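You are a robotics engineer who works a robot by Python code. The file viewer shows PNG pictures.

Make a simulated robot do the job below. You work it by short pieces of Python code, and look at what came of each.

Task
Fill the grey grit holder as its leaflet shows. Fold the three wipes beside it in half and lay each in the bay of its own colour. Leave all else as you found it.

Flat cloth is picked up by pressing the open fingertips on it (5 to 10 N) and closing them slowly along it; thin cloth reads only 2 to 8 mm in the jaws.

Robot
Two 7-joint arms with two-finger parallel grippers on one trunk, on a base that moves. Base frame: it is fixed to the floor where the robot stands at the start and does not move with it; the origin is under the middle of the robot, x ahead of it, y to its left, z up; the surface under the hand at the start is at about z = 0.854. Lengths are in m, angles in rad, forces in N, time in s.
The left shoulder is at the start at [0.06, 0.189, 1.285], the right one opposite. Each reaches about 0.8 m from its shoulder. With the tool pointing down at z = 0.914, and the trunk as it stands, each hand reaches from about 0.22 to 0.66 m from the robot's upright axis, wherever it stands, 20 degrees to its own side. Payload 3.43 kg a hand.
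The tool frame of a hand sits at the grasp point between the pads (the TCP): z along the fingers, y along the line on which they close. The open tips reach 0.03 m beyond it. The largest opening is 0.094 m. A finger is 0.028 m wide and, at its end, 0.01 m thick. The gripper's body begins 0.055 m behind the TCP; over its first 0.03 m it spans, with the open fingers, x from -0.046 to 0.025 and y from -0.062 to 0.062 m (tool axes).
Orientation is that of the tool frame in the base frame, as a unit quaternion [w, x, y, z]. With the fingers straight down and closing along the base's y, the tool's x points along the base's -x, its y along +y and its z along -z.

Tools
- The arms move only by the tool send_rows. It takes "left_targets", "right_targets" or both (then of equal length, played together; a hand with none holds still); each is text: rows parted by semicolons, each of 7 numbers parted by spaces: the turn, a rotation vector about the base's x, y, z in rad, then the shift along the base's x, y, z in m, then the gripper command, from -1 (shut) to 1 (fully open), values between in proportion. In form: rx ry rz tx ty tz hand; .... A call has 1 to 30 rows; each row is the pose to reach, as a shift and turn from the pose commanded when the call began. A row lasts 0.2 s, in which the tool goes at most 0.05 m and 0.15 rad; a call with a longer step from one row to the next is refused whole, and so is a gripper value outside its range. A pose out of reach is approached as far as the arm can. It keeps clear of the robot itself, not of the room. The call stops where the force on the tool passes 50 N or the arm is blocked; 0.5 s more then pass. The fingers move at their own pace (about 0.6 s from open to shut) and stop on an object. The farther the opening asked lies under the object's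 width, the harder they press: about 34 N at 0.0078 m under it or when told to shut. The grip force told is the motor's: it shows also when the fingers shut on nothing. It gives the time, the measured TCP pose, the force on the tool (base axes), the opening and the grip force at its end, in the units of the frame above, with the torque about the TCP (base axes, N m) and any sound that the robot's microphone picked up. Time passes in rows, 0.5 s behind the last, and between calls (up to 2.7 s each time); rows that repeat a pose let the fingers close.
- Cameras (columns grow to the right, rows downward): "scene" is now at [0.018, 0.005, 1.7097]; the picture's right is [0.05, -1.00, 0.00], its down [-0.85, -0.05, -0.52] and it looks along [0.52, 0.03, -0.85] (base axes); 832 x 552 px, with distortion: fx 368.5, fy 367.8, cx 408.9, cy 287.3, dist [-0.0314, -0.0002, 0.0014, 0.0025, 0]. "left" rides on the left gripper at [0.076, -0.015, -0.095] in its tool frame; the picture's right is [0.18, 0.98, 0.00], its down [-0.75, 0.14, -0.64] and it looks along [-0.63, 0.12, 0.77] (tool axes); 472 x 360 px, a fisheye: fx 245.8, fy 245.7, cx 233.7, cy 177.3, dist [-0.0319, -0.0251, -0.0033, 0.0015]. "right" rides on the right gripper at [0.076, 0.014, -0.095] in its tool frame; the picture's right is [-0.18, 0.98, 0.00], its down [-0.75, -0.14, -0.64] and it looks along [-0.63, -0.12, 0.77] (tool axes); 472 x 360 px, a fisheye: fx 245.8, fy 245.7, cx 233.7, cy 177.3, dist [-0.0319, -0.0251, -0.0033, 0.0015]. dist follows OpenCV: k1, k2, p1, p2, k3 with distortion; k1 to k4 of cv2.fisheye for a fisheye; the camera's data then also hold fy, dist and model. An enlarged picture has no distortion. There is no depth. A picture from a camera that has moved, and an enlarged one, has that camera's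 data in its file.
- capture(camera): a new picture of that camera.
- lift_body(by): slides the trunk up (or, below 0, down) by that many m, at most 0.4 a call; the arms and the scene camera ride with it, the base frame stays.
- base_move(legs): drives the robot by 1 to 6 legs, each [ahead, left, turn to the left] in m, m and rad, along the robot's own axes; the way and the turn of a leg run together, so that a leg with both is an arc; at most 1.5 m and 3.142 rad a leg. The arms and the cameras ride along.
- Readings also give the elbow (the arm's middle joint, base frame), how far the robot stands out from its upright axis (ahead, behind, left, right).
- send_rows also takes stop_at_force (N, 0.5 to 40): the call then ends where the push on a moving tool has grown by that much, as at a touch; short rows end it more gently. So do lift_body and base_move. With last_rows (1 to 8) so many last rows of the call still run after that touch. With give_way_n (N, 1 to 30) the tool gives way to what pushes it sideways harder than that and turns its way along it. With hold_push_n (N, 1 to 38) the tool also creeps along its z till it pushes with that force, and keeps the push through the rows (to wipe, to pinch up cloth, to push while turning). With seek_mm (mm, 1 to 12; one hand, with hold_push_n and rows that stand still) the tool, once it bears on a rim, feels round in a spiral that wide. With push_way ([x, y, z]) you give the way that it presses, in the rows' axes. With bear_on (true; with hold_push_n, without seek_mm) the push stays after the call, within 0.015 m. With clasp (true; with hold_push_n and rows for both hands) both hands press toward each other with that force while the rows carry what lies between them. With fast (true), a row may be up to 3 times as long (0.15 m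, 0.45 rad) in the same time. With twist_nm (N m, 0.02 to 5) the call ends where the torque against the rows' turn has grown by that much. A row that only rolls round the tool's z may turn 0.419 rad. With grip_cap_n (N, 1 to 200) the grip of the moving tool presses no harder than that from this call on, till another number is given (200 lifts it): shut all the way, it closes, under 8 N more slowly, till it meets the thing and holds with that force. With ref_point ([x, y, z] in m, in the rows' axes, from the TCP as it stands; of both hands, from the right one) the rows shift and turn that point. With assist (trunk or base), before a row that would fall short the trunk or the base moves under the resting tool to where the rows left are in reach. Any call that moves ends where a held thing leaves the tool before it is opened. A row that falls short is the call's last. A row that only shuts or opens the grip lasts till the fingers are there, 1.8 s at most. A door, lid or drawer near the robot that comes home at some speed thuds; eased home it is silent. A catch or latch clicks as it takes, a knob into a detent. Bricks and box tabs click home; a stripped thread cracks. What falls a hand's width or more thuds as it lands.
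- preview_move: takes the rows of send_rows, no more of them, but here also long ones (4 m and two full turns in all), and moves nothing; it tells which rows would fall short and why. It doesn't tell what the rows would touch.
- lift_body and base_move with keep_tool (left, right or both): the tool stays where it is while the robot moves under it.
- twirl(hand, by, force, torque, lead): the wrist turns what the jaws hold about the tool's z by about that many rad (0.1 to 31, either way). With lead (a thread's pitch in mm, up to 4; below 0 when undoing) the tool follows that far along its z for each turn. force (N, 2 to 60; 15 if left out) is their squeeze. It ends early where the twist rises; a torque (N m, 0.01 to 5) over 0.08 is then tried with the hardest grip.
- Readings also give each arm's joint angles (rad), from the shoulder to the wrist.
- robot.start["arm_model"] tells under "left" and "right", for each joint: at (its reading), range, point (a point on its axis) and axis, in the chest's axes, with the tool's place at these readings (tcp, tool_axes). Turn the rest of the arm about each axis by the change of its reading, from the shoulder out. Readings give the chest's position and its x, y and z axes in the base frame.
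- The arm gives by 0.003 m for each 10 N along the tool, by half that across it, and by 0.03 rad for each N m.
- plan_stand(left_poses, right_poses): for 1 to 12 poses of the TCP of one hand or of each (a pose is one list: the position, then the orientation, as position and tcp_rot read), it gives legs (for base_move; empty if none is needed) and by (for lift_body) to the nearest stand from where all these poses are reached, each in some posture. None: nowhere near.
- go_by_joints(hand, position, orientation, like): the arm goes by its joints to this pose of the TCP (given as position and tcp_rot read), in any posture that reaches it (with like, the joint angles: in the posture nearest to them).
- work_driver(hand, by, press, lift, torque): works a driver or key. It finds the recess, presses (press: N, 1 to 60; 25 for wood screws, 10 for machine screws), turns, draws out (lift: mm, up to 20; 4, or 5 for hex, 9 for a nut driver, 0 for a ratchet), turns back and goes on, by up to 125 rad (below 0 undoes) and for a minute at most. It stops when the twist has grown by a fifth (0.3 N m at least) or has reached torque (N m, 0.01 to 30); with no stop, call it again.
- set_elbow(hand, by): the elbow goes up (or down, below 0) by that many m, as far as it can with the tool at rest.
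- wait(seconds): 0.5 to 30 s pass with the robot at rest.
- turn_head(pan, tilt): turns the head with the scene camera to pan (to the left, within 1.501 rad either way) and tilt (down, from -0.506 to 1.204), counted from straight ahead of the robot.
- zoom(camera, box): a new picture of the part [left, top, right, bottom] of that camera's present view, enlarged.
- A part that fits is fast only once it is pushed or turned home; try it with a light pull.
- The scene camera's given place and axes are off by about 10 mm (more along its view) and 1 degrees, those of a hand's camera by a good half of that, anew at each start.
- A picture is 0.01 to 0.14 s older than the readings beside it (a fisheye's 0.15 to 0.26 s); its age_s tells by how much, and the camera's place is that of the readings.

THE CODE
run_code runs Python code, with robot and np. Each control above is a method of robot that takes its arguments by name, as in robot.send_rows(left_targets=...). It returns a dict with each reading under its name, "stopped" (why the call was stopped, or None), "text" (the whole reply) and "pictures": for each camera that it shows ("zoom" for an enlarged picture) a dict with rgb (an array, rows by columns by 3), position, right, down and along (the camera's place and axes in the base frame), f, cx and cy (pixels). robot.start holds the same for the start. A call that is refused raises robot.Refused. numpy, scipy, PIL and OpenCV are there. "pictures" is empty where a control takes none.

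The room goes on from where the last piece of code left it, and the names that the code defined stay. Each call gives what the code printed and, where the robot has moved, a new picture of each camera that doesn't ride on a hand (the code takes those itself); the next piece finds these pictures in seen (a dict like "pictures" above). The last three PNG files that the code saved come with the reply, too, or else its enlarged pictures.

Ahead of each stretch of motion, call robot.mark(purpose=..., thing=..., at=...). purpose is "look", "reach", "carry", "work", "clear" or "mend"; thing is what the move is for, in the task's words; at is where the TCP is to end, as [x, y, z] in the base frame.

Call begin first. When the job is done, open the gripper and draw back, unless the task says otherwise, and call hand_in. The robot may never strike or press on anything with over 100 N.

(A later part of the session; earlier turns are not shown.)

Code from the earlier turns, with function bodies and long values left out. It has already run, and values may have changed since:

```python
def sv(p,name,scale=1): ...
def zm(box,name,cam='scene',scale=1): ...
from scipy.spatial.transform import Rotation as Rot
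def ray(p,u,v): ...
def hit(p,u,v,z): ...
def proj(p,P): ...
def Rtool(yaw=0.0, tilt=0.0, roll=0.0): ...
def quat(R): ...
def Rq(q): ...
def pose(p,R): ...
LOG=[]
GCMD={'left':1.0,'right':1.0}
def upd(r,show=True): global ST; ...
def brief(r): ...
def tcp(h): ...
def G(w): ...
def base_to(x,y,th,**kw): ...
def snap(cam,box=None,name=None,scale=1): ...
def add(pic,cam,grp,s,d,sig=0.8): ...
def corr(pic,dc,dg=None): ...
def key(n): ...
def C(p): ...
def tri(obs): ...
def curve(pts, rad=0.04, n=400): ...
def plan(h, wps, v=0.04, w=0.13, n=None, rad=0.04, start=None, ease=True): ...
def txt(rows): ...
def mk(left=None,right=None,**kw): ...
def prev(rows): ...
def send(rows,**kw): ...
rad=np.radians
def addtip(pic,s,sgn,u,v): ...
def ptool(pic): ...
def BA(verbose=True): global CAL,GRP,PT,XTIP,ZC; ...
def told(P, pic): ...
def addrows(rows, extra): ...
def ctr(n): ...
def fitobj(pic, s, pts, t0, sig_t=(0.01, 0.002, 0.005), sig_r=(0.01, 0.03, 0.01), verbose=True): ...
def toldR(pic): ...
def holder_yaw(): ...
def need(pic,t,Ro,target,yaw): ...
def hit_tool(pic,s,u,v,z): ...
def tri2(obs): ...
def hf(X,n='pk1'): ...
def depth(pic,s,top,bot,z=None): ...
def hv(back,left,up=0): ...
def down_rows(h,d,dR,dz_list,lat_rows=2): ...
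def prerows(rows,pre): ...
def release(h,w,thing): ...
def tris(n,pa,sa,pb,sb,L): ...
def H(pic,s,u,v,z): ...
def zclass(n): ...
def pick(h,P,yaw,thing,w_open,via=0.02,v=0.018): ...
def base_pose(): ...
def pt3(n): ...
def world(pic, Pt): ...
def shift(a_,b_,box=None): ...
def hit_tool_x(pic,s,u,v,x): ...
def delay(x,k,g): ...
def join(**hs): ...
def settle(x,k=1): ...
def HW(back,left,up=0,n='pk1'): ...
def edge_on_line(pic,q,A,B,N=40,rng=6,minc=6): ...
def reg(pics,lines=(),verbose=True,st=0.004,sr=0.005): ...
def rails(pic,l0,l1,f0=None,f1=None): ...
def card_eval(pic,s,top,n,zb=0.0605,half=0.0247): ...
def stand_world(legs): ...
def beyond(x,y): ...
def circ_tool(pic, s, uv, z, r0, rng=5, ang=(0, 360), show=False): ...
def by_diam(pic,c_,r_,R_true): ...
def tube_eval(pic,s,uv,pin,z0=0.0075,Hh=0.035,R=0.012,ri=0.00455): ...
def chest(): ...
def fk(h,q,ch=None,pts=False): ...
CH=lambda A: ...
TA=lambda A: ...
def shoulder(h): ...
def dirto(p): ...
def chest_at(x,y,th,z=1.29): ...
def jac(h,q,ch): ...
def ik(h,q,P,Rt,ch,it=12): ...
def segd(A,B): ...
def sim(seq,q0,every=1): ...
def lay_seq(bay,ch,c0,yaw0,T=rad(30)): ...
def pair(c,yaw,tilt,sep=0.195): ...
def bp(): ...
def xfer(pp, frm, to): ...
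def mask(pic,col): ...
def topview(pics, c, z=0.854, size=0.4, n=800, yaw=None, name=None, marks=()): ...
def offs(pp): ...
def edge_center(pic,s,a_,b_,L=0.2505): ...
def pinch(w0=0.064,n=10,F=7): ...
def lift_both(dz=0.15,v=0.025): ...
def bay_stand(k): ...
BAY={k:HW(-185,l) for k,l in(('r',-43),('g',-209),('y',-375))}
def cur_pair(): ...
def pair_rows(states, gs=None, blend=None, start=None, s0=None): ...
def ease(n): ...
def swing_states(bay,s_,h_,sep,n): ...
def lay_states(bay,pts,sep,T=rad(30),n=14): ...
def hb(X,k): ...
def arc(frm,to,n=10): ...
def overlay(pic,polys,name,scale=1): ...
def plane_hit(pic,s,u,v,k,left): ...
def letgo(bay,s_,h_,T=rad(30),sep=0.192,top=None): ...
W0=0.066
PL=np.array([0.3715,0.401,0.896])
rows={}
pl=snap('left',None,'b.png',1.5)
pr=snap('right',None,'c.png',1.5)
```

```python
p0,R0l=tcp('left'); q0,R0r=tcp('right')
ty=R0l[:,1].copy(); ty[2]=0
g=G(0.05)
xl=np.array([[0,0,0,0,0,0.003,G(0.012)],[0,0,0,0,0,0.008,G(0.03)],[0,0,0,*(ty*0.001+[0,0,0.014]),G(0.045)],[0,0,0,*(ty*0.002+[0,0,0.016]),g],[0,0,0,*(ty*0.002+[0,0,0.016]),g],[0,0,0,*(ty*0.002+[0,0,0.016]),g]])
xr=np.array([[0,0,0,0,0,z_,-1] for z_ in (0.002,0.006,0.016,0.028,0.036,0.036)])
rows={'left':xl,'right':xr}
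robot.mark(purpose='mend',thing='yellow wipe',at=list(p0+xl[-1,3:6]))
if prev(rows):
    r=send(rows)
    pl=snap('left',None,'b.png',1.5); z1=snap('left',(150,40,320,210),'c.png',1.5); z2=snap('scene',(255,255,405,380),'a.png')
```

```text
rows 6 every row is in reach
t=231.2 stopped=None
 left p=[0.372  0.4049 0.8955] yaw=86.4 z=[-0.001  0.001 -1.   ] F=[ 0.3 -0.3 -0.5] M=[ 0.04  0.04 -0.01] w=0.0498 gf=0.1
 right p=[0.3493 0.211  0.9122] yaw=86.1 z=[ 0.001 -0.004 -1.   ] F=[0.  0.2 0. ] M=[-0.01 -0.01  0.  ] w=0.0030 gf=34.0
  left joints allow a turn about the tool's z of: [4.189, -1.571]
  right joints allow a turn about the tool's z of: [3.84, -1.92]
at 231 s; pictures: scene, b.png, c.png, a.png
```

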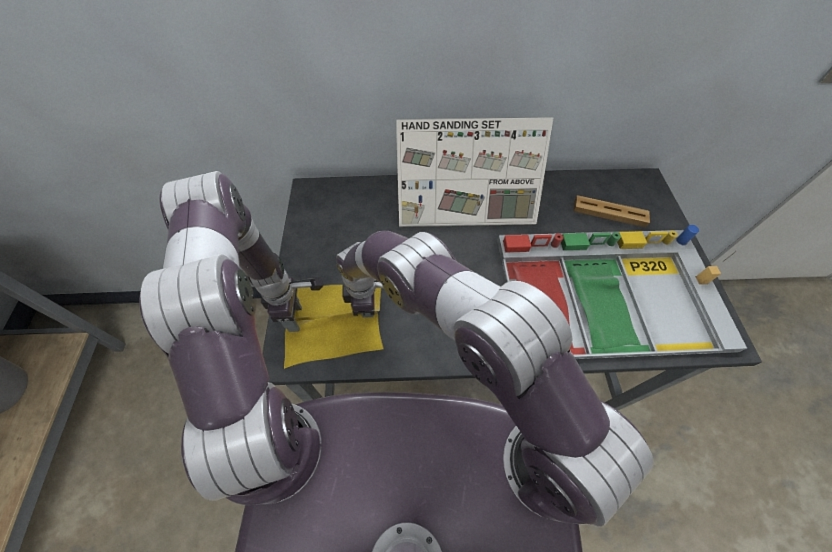

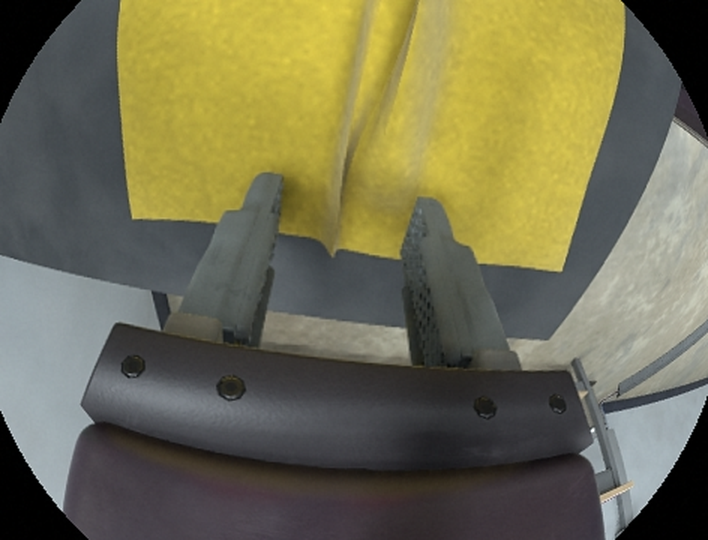

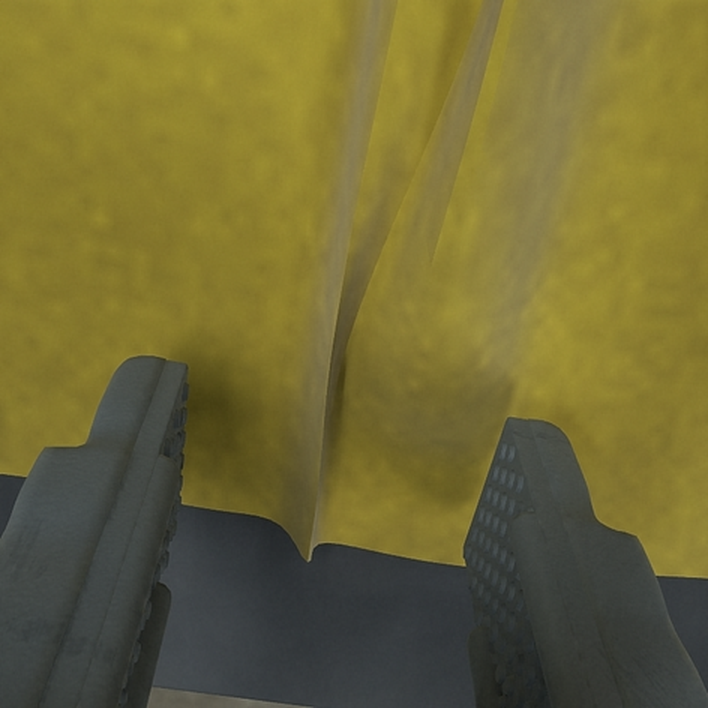

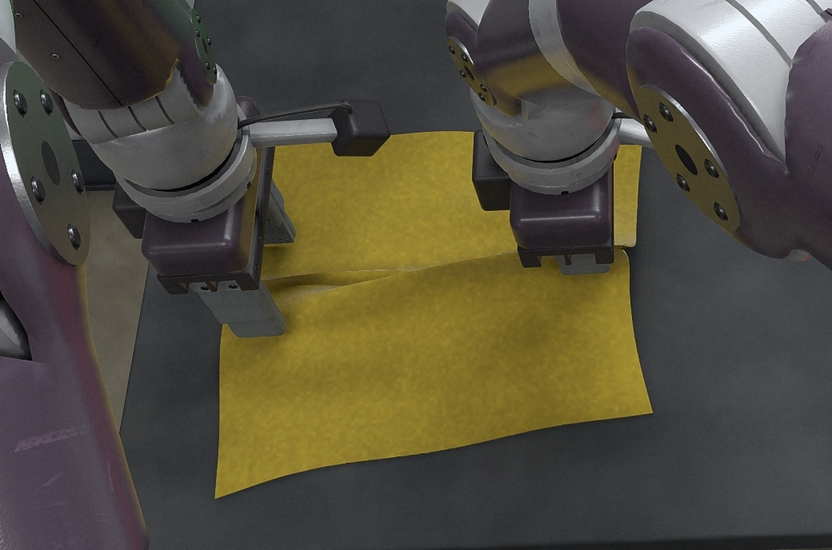

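```python
edge_center(pl,1.5,(132,218),(562,271))
p_,R_=ptool(pl); zt=p_[2]-0.854
print('edge',[(hit_tool(pl,1.5,u,v,zt)*1000).round(1) for u,v in [(220,222),(282,235),(315,239),(340,250),(370,254),(402,258),(478,265)]])
for h_ in (0.008,0.012,0.016): print('fin',h_,[(hit_tool(pl,1.5,u,v,zt-h_)*1000).round(1) for u,v in [(334,257),(341,190),(350,130),(370,30)]])
print('hump crest',[(hit_tool(pl,1.5,u,v,zt-0.012)*1000).round(1) for u,v in [(365,125),(395,70),(415,10)]],'foot',[(hit_tool(pl,1.5,u,v,zt-0.001)*1000).round(1) for u,v in [(405,205),(425,150),(440,80)]])
print(cur_pair())
```

```text
left corners [ -25.2 -106.4   41.5] [-18.8 121.9  41.5] len 0.2284 mid y 8.0
edge [array([-21.2, -57.3,  41.5]), array([-23.9, -27.8,  41.5]), array([-23.5, -12.6,  41.5]), array([-27.7,  -0.4,  41.5]), array([-27.5,  13.7,  41.5]), array([-27.1,  29.1,  41.5]), array([-24.2,  68.5,  41.5])]
fin 0.008 [array([-26. ,  -3.2,  33.5]), array([ 7.4, -5.5, 33.5]), array([32.5, -6.5, 33.5]), array([70.7, -6.6, 33.5])]
fin 0.012 [array([-22.9,  -3.5,  29.5]), array([ 9.5, -5.8, 29.5]), array([33.8, -6.7, 29.5]), array([70.8, -6.8, 29.5])]
fin 0.016 [array([-19.7,  -3.8,  25.5]), array([11.6, -6. , 25.5]), array([35.1, -6.9, 25.5]), array([70.9, -7. , 25.5])]
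hump crest [array([36.6, -1.9, 29.5]), array([58.5,  4. , 29.5]), array([81.4,  5.9, 29.5])] foot [array([ 1.7, 22.7, 40.5]), array([28. , 24.3, 40.5]), array([57.4, 22.6, 40.5])]
(array([0.3606, 0.3079, 0.8739]), np.float64(1.4547609901200915), np.float64(0.19538618498074187))
at 231 s; pictures: none, as the robot has not moved
```

```python
p0,R0l=tcp('left'); ty=R0l[:,1].copy(); ty[2]=0; tx=R0l[:,0].copy(); tx[2]=0
d=ty*0.008+tx*0.005
robot.mark(purpose='mend',thing='yellow wipe',at=list(p0+d+[0,0,-0.012]))
send({'left':np.array([[0,0,0,*(d*0.8+[0,0,-0.004]),G(0.044)],[0,0,0,*(d+[0,0,-0.0095]),G(0.044)]])})
L=[[0,0,0,0,0,0,G(0.044)]]*2+[[0,0,0,*(-ty*0.0135*t),G(0.044+0.027*t)] for t in ease(6)]
r=send({'left':settle(np.array(L),2)},hold_push_n=7)
pl=snap('left',None,'b.png',1.5); z1=snap('left',(150,40,320,210),'c.png',1.5); z2=snap('scene',(255,255,405,380),'a.png')
```

```text
t=232.0 stopped=None
 left p=[0.3633 0.4001 0.8859] yaw=86.4 z=[-0.003  0.    -1.   ] F=[ 0.5 -0.6 -0.2] M=[ 0.08  0.07 -0.01] w=0.0441 gf=0.0
 right p=[0.3494 0.2111 0.912 ] yaw=86.1 z=[ 0.003 -0.006 -1.   ] F=[-0.1  0.2  0.1] M=[-0.01 -0.02 -0.01] w=0.0030 gf=34.1
  left joints allow a turn about the tool's z of: [4.363, -1.571]
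t=234.3 stopped=None
 left p=[0.3755 0.3995 0.8823] yaw=86.7 z=[ 0.004  0.001 -1.   ] F=[-3.9  0.4  5.8] M=[ 0.08 -0.06  0.02] w=0.0703 gf=0.2
 right p=[0.3488 0.211  0.9123] yaw=86.1 z=[ 0.004 -0.004 -1.   ] F=[0.  0.3 0.1] M=[-0.01 -0.02  0.  ] w=0.0030 gf=33.9
  left_mean force: [-3.7, -0.25, 6.29]
  right_mean force: [-0.04, 0.29, 0.08]
  left joints allow a turn about the tool's z of: [4.363, -1.571]
at 234 s; pictures: scene, b.png, c.png, a.png
```

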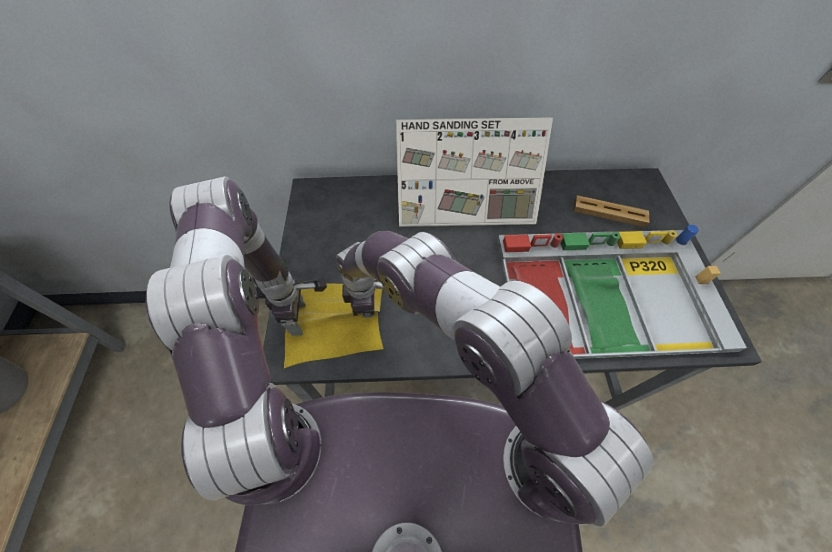

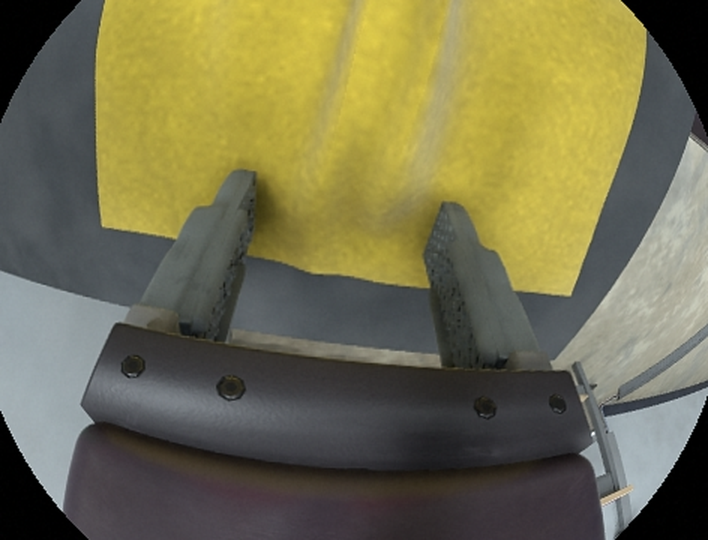

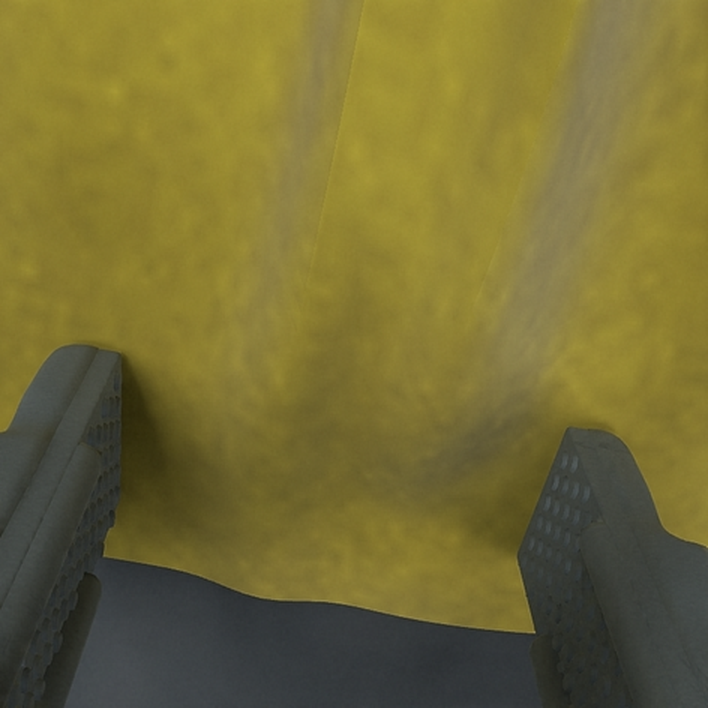

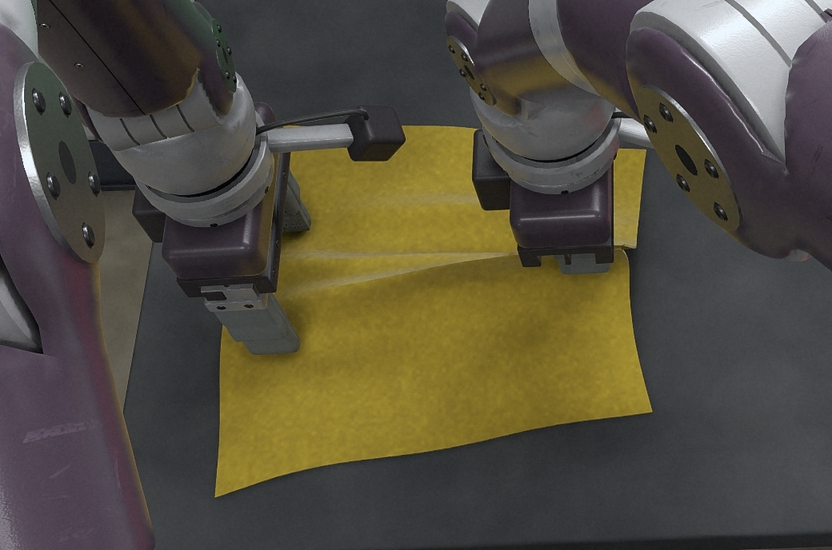

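```python
edge_center(pl,1.5,(101,226),(571,296))
p_,R_=ptool(pl); zt=p_[2]-0.854
print('edge',[(hit_tool(pl,1.5,u,v,zt)*1000).round(1) for u,v in [(178,238),(255,257),(290,265),(315,274),(345,275),(390,282),(428,287),(508,292)]])
print('crests',[(hit_tool(pl,1.5,u,v,zt-0.01)*1000).round(1) for u,v in [(335,120),(358,10),(412,130),(445,10)]])
```

```text
left corners [ -22.7 -118.4   28.3] [-24.8 126.   28.3] len 0.2444 mid y 4.0
edge [array([-23.5, -74. ,  28.3]), array([-28.1, -37.7,  28.3]), array([-29.8, -22. ,  28.3]), array([-33. , -10.6,  28.3]), array([-31.1,   2.6,  28.3]), array([-31.6,  23.2,  28.3]), array([-31.5,  41.5,  28.3]), array([-28. ,  83.7,  28.3])]
crests [array([ 40. , -12.7,  18.3]), array([ 76.9, -12.2,  18.3]), array([41.5, 12. , 18.3]), array([83.5, 12.6, 18.3])]
at 234 s; pictures: none, as the robot has not moved
```

```python
p0,R0l=tcp('left'); ty=R0l[:,1].copy(); ty[2]=0; tx=R0l[:,0].copy(); tx[2]=0
d=ty*0.0015+(-ty*0.0015); w0=0.023; rv=tx*0.004   # the commanded pose is about 1.5 mm beyond the pressed one
d=ty*0.0022
x=np.array([[0,0,0,0,0,0.008,G(0.07)],[*rv*0.5,*(d*0.5+[0,0,0.014]),G(0.055)],[*rv,*(d+[0,0,0.016]),G(0.034)],[*rv,*(d+[0,0,0.014]),G(w0)],[*rv,*(d+[0,0,0.008]),G(w0)],[*rv,*(d+[0,0,0.005]),G(w0)]])
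robot.mark(purpose='mend',thing='yellow wipe',at=list(p0+d))
r=send({'left':x})
pl=snap('left',None,'b.png',1.5); z1=snap('left',(150,40,320,210),'c.png',1.5)
```

```text
t=235.7 stopped=None
 left p=[0.3748 0.3995 0.8854] yaw=86.2 z=[ 0.001  0.001 -1.   ] F=[ 0.2 -0.2  0.1] M=[0.02 0.02 0.  ] w=0.0224 gf=0.1
 right p=[0.3492 0.211  0.9121] yaw=86.1 z=[ 0.003 -0.006 -1.   ] F=[-0.2  0.3  0.1] M=[-0.02 -0.03 -0.01] w=0.0030 gf=33.9
  left joints allow a turn about the tool's z of: [4.363, -1.571]
at 236 s; pictures: scene, b.png, c.png
```

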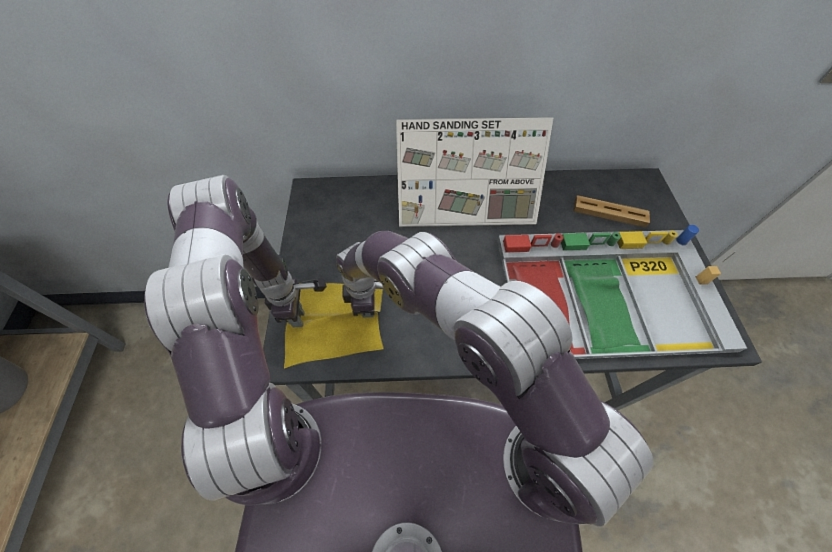

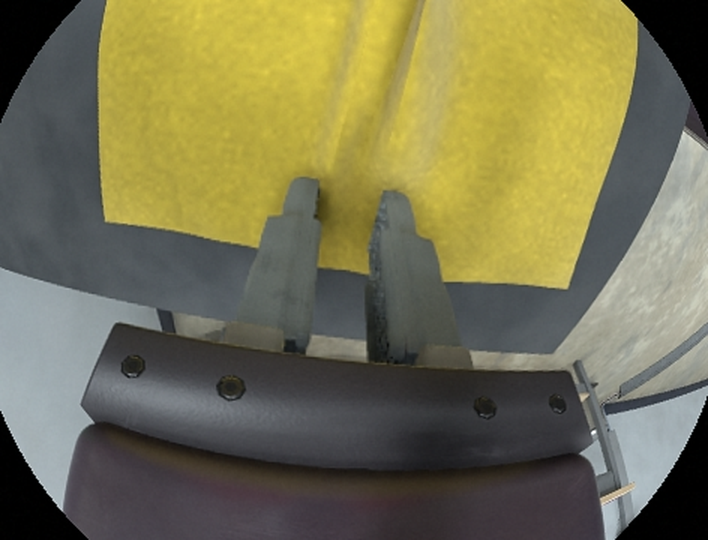

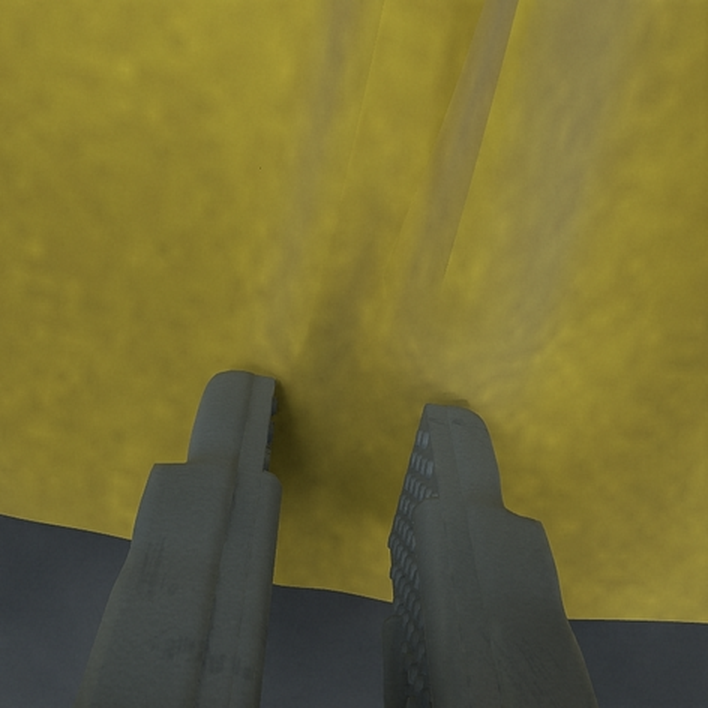

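```python
edge_center(pl,1.5,(105,222),(569,290))
w0=0.023; n=5
gs=[G(w0)]*3+[G(w0*(1-(i+1)/n)) for i in range(n)]+[-1]
robot.mark(purpose='work',thing='yellow wipe',at=list(tcp('left')[0]-[0,0,0.003]))
r=send({'left':np.array([[0,0,0,0,0,0,g_] for g_ in gs])},hold_push_n=9)
pl=snap('left',None,'b.png',1.5); z1=snap('left',(170,40,310,190),'c.png',1.5); z2=snap('scene',(255,255,405,380),'a.png')
```

```text
left corners [ -22.5 -117.5   31.4] [-23.4 125.1  31.4] len 0.2426 mid y 4.0
t=238.7 stopped=None
 left p=[0.3758 0.3993 0.8825] yaw=86.4 z=[ 0.009  0.003 -1.   ] F=[ 1.8 -1.2  7.7] M=[ 0.   -0.11  0.  ] w=0.0019 gf=33.8
 right p=[0.3489 0.2113 0.9122] yaw=86.1 z=[ 0.001 -0.004 -1.   ] F=[-0.1  1.6 -0.2] M=[ 0.04 -0.03 -0.01] w=0.0030 gf=33.8
  left_mean force: [0.9, -0.97, 7.99]
  right_mean force: [-0.07, 0.75, 0.01]
  left joints allow a turn about the tool's z of: [4.363, -1.571]
at 239 s; pictures: scene, b.png, c.png, a.png
```

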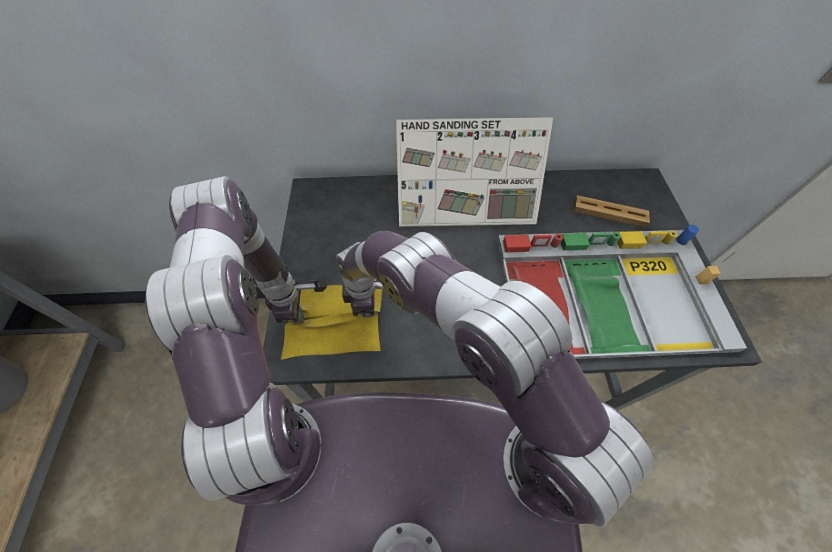

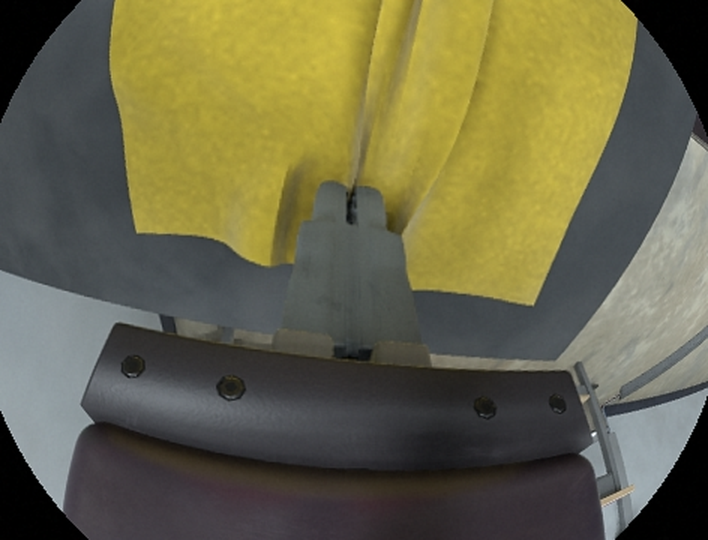

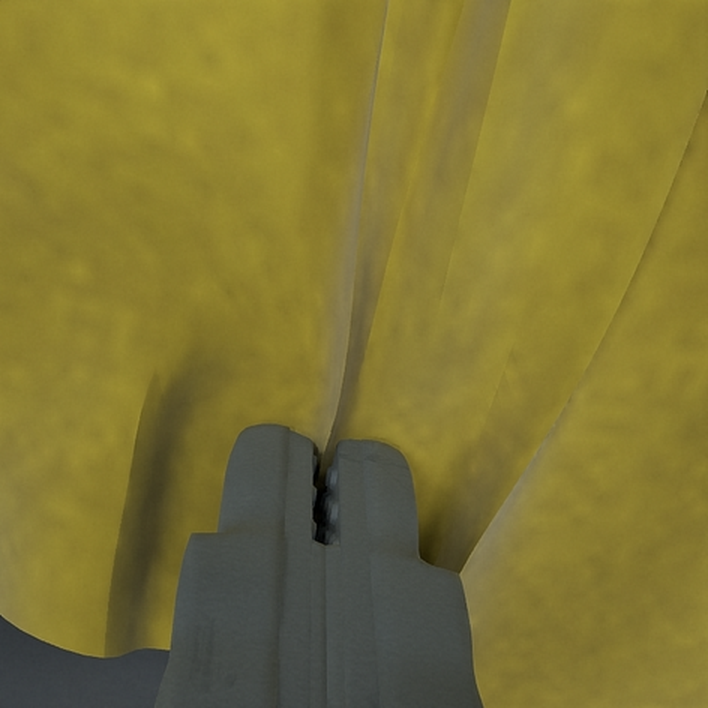

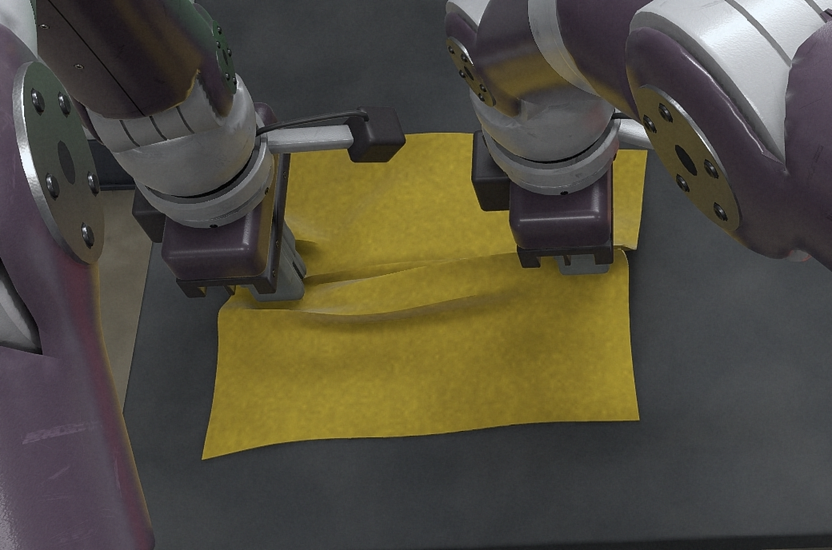

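```python
edge_center(pl,1.5,(136,233),(533,305))
p0,_=tcp('left'); q0,_=tcp('right')
rows=mk(left=[(p0+[0,-0.001,0.055],None,None)],right=[(q0+[0,0,0.022],None,None)],v=0.018); rows={h:settle(x) for h,x in rows.items()}
robot.mark(purpose='work',thing='yellow wipe',at=list(p0+[0,0,0.055]))
r=send(rows)
pl=snap('left',None,'b.png',1.5); pr=snap('right',None,'c.png',1.5); z2=snap('scene',(255,255,405,380),'a.png')
```

```text
left corners [-24.1 -96.9  28.5] [-35.  103.8  28.5] len 0.2011 mid y 3.7
t=240.3 stopped=None
 left p=[0.3748 0.3982 0.9343] yaw=86.3 z=[ 0.003  0.003 -1.   ] F=[-0.2 -0.1 -0.7] M=[-0.02 -0.04 -0.02] w=0.0019 gf=34.0
 right p=[0.3493 0.2114 0.9344] yaw=86.1 z=[ 0.003 -0.006 -1.   ] F=[-0.2  0.2  0. ] M=[-0.01 -0.06 -0.01] w=0.0030 gf=33.9
  left joints allow a turn about the tool's z of: [4.189, -1.571]
  right joints allow a turn about the tool's z of: [3.84, -1.92]
at 240 s; pictures: scene, b.png, c.png, a.png
```

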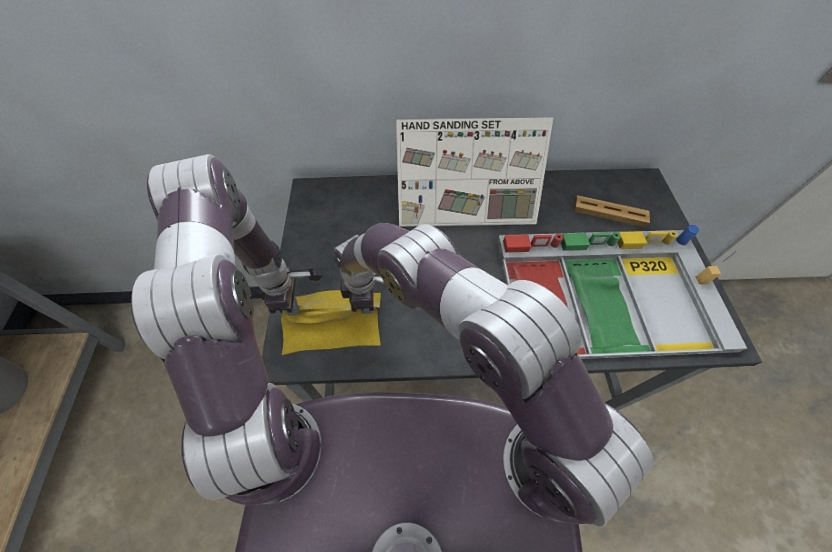

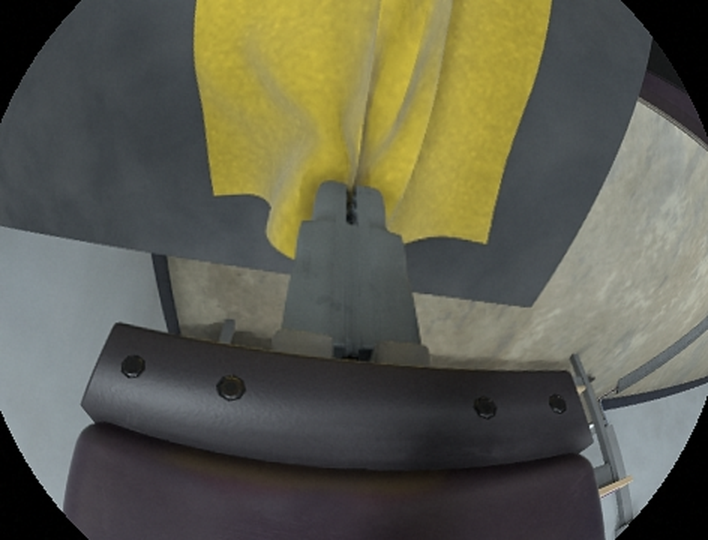

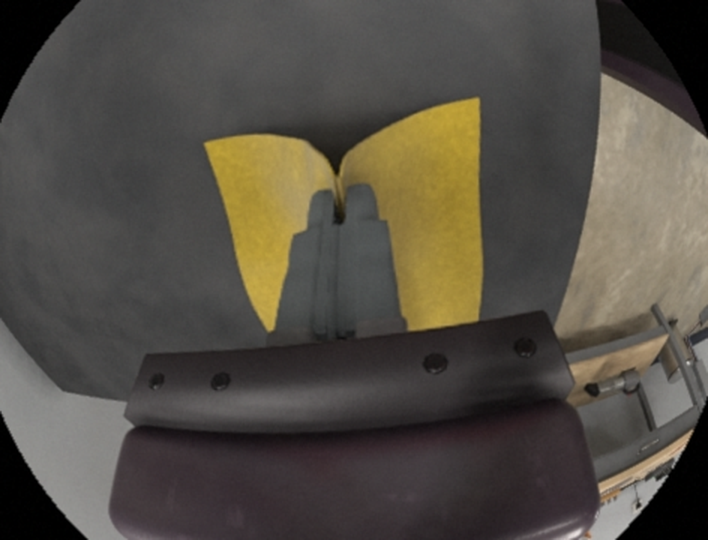

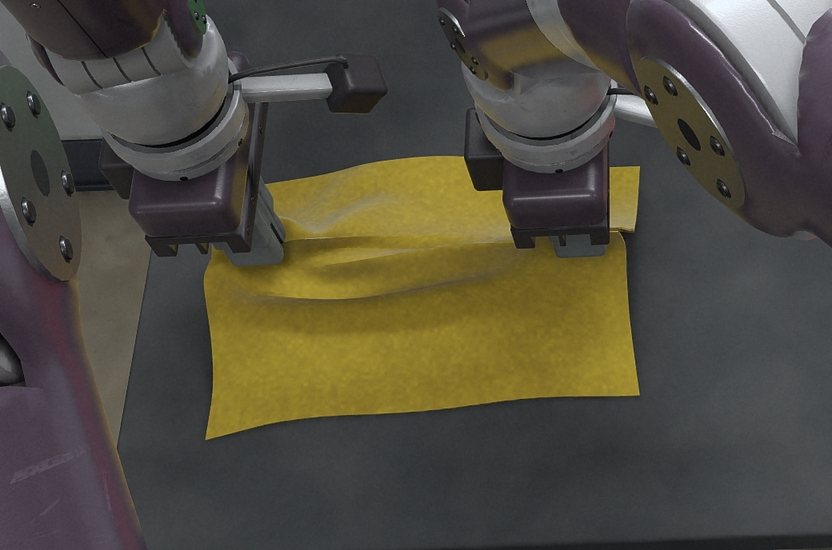

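```python
c0,y0,s0=cur_pair(); print(c0,np.degrees(y0),s0)
b=bp(); c1=np.array([b[0],b[1],0.854+0.17])+Rot.from_euler('z',b[2]).apply([0.40,0.10,0]); y1=b[2]+rad(74); print(c1,np.degrees(y1))
u=np.array([np.cos(y1),np.sin(y1),0]); ends={'left':(c1+0.13*u,np.eye(3)),'right':(c1-0.13*u,np.eye(3))}
BS=bay_stand('y'); BS=(BS[0]+0.01,BS[1]+0.01,BS[2])
for s in arc(bp(),BS,8):
    q=xfer(ends,bp(),s); print(np.round(s,3),'beyond %.3f'%beyond(*s[:2]),hb(q['left'][0],'y'),hb(q['right'][0],'y'))
D,_=curve([c0,c0+[-0.003,-0.004,0.07],c1],rad=0.04); S=np.concatenate([[0],np.cumsum(np.linalg.norm(np.diff(D,axis=0),axis=1))])
st=[]
for t in ease(8):
    c=np.array([np.interp(t*S[-1],S,D[:,k]) for k in range(3)]); st.append((c,y0+(y1-y0)*t*t,0,s0))
rows=pair_rows(st+st[-1:],s0=(c0,y0,0,s0),blend=7)
print(rows['left'].round(3)); prev(rows)
```

```text
[0.3621 0.3048 0.9044] 82.23450342690315 0.18878570978926185
[0.327  0.1887 1.024 ] 64.36333156204152
[-0.084  0.157 -0.168] beyond -0.271 [  3. 888. 168.] [-89. 645. 168.]
[-0.061  0.105 -0.245] beyond -0.243 [ 44. 803. 168.] [-67. 568. 168.]
[-0.041  0.051 -0.322] beyond -0.219 [ 78. 714. 168.] [-50. 488. 168.]
[-0.026 -0.004 -0.4  ] beyond -0.199 [106. 624. 168.] [-40. 408. 168.]
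[-0.015 -0.061 -0.477] beyond -0.183 [126. 531. 168.] [-36. 327. 168.]
[-0.008 -0.118 -0.554] beyond -0.172 [139. 437. 168.] [-38. 246. 168.]
[-0.006 -0.175 -0.631] beyond -0.164 [145. 342. 168.] [-46. 166. 168.]
[-0.009 -0.232 -0.708] beyond -0.162 [144. 247. 168.] [-61.  86. 168.]
[-0.015 -0.289 -0.785] beyond -0.163 [135. 153. 168.] [-81.   8. 168.]
[[-0.     0.    -0.012 -0.    -0.001  0.016 -1.   ]
 [-0.001  0.001 -0.033 -0.    -0.002  0.039 -1.   ]
 [-0.001  0.001 -0.067 -0.001 -0.012  0.064 -1.   ]
 [-0.001  0.002 -0.118 -0.004 -0.034  0.082 -1.   ]
 [-0.002  0.002 -0.184 -0.006 -0.061  0.094 -1.   ]
 [-0.002  0.003 -0.258 -0.007 -0.086  0.105 -1.   ]
 [-0.002  0.003 -0.332 -0.007 -0.108  0.114 -1.   ]
 [-0.002  0.003 -0.382 -0.007 -0.124  0.12  -1.   ]
 [-0.002  0.003 -0.382 -0.007 -0.124  0.12  -1.   ]]
rows 9 every row is in reach
at 240 s; pictures: scene
```

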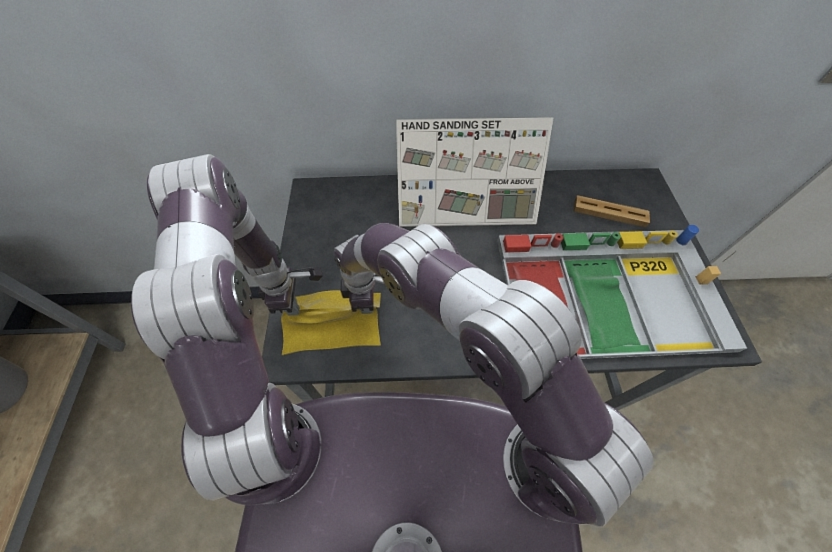

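```python
robot.mark(purpose='work',thing='yellow wipe',at=list(tcp('left')[0]+rows['left'][-1,3:6]))
r=send(rows)
pl=snap('left',None,'b.png',1.5); pr=snap('right',None,'c.png',1.5); z2=snap('scene',(290,255,450,360),'a.png')
```

```text
t=242.6 stopped=None
 left p=[0.3675 0.2739 1.0547] yaw=64.5 z=[ 0.    -0.004 -1.   ] F=[-0.1 -0.5 -0.4] M=[0.04 0.   0.02] w=0.0019 gf=34.5
 right p=[0.2867 0.103  1.0523] yaw=64.8 z=[-0.004  0.007 -1.   ] F=[0.1 0.2 0. ] M=[-0.01 -0.02  0.06] w=0.0030 gf=33.7
  left joints allow a turn about the tool's z of: [4.189, -1.745]
  right joints allow a turn about the tool's z of: [3.665, -2.269]
at 243 s; pictures: scene, b.png, c.png, a.png
```

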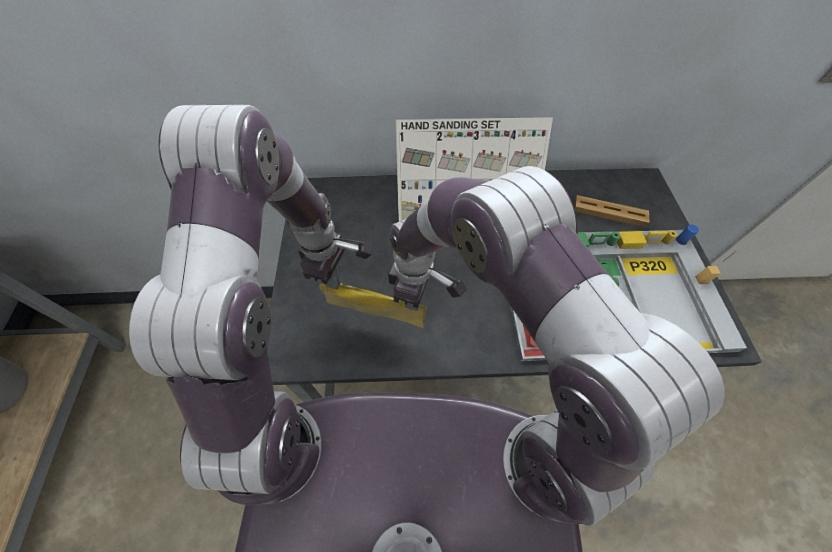

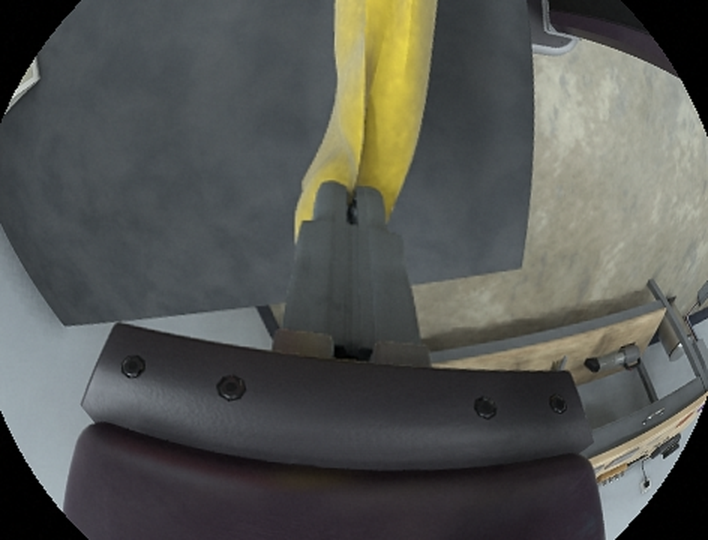

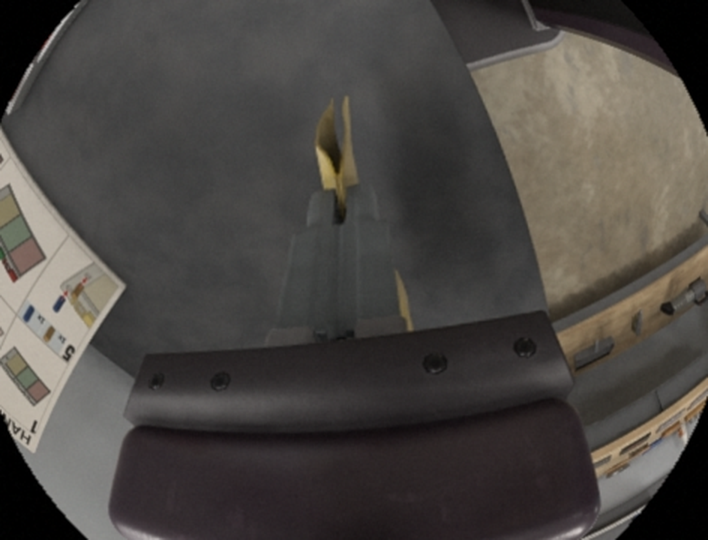

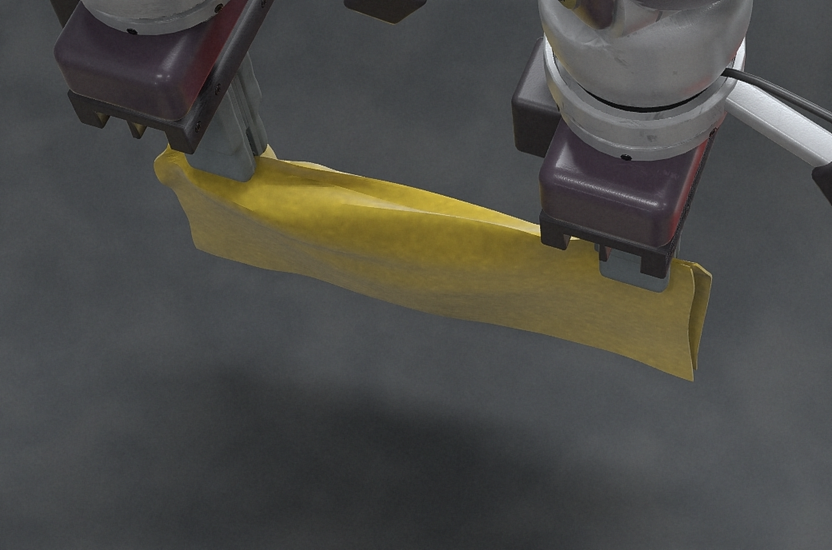

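```python
robot.mark(purpose='carry',thing='yellow wipe',at=list(xfer({'left':tcp('left')},bp(),bay_stand('y'))['left'][0]))
r=base_to(*bay_stand('y'))
pl=snap('left',None,'a.png',1.5); pr=snap('right',None,'b.png',1.5); z2=snap('scene',(270,230,470,400),'c.png')
```

```text
t=245.6 stopped=None
 left p=[ 0.4233 -0.4625  1.0548] yaw=30.3 z=[-0.001  0.002 -1.   ] F=[-0.7 -0.9 -0.3] M=[ 0.06 -0.03  0.04] w=0.0019 gf=33.8
 right p=[ 0.2597 -0.5576  1.0526] yaw=30.2 z=[ 0.005  0.012 -1.   ] F=[ 0.2 -0.3  0.2] M=[ 0.04 -0.04  0.06] w=0.0030 gf=33.5
base [-0.0186, -0.3048, -0.768] chest [-0.0161, -0.3068, 1.291]
at 246 s; pictures: scene, a.png, b.png, c.png
```

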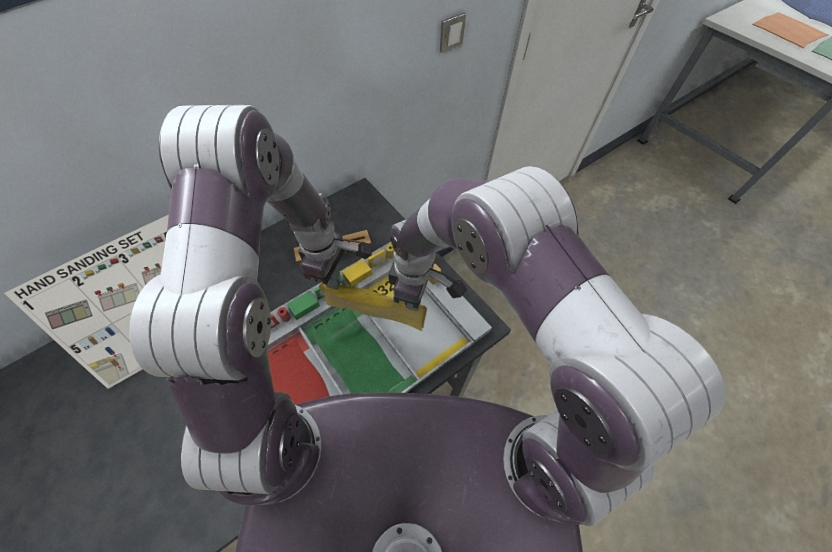

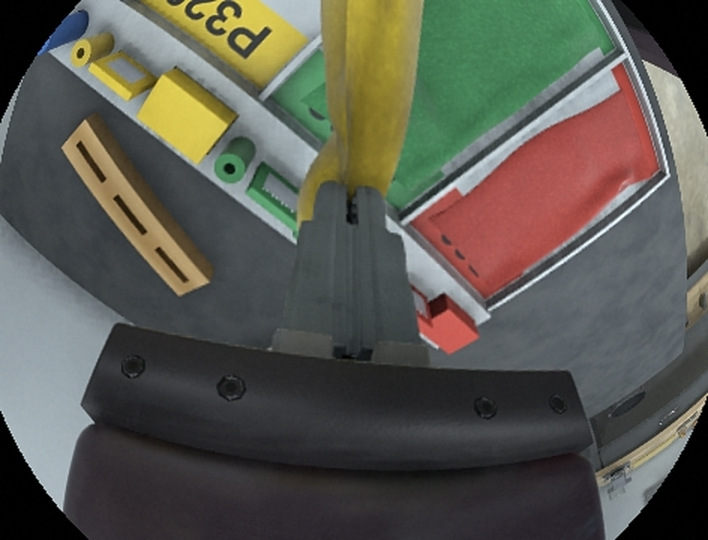

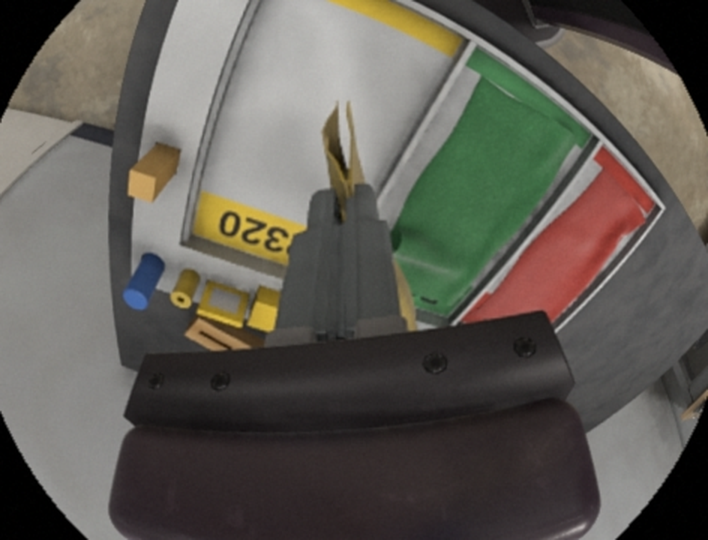

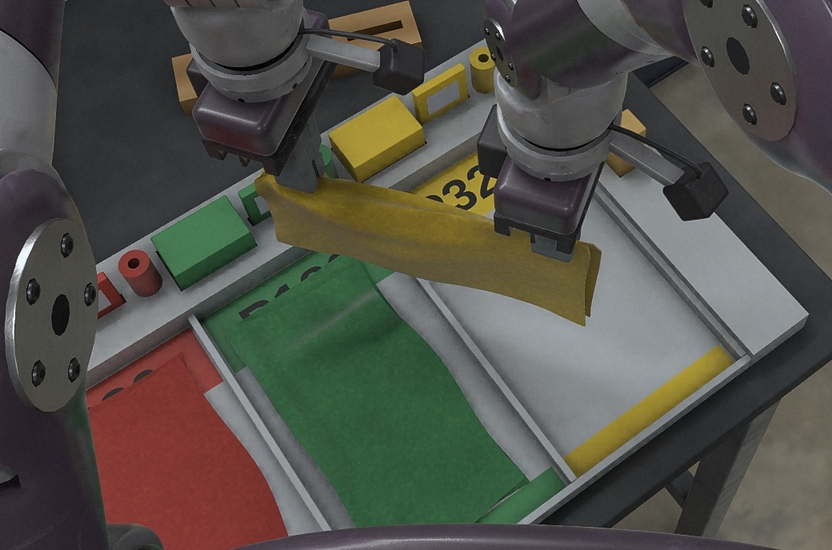

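```python
SEP=0.191
sw,s0=swing_states(BAY['y']+hv(-5,0),-85,135,SEP,10)
rows=pair_rows(sw+sw[-1:],s0=s0)
if prev(rows):
    robot.mark(purpose='carry',thing='yellow wipe',at=list(tcp('left')[0]+rows['left'][-1,3:6]))
    r=send(rows)
    pl=snap('left',None,'a.png',1.5); pr=snap('right',None,'b.png',1.5); z2=snap('scene',(340,220,520,385),'c.png')
```

```text
rows 11 every row is in reach
t=251.2 stopped=None
 left p=[ 0.389  -0.6685  1.0216] yaw=-5.0 z=[-0.004 -0.006 -1.   ] F=[-0.4 -0.1 -0.7] M=[0.02 0.13 0.03] w=0.0019 gf=33.6
 right p=[ 0.1979 -0.6533  1.0193] yaw=-5.0 z=[-0.002 -0.008 -1.   ] F=[1.1 0.1 0.2] M=[-0.04 -0.04  0.06] w=0.0030 gf=33.6
  left joints allow a turn about the tool's z of: [4.014, -1.92]
  right joints allow a turn about the tool's z of: [3.316, -2.443]
at 252 s; pictures: scene, a.png, b.png, c.png
```

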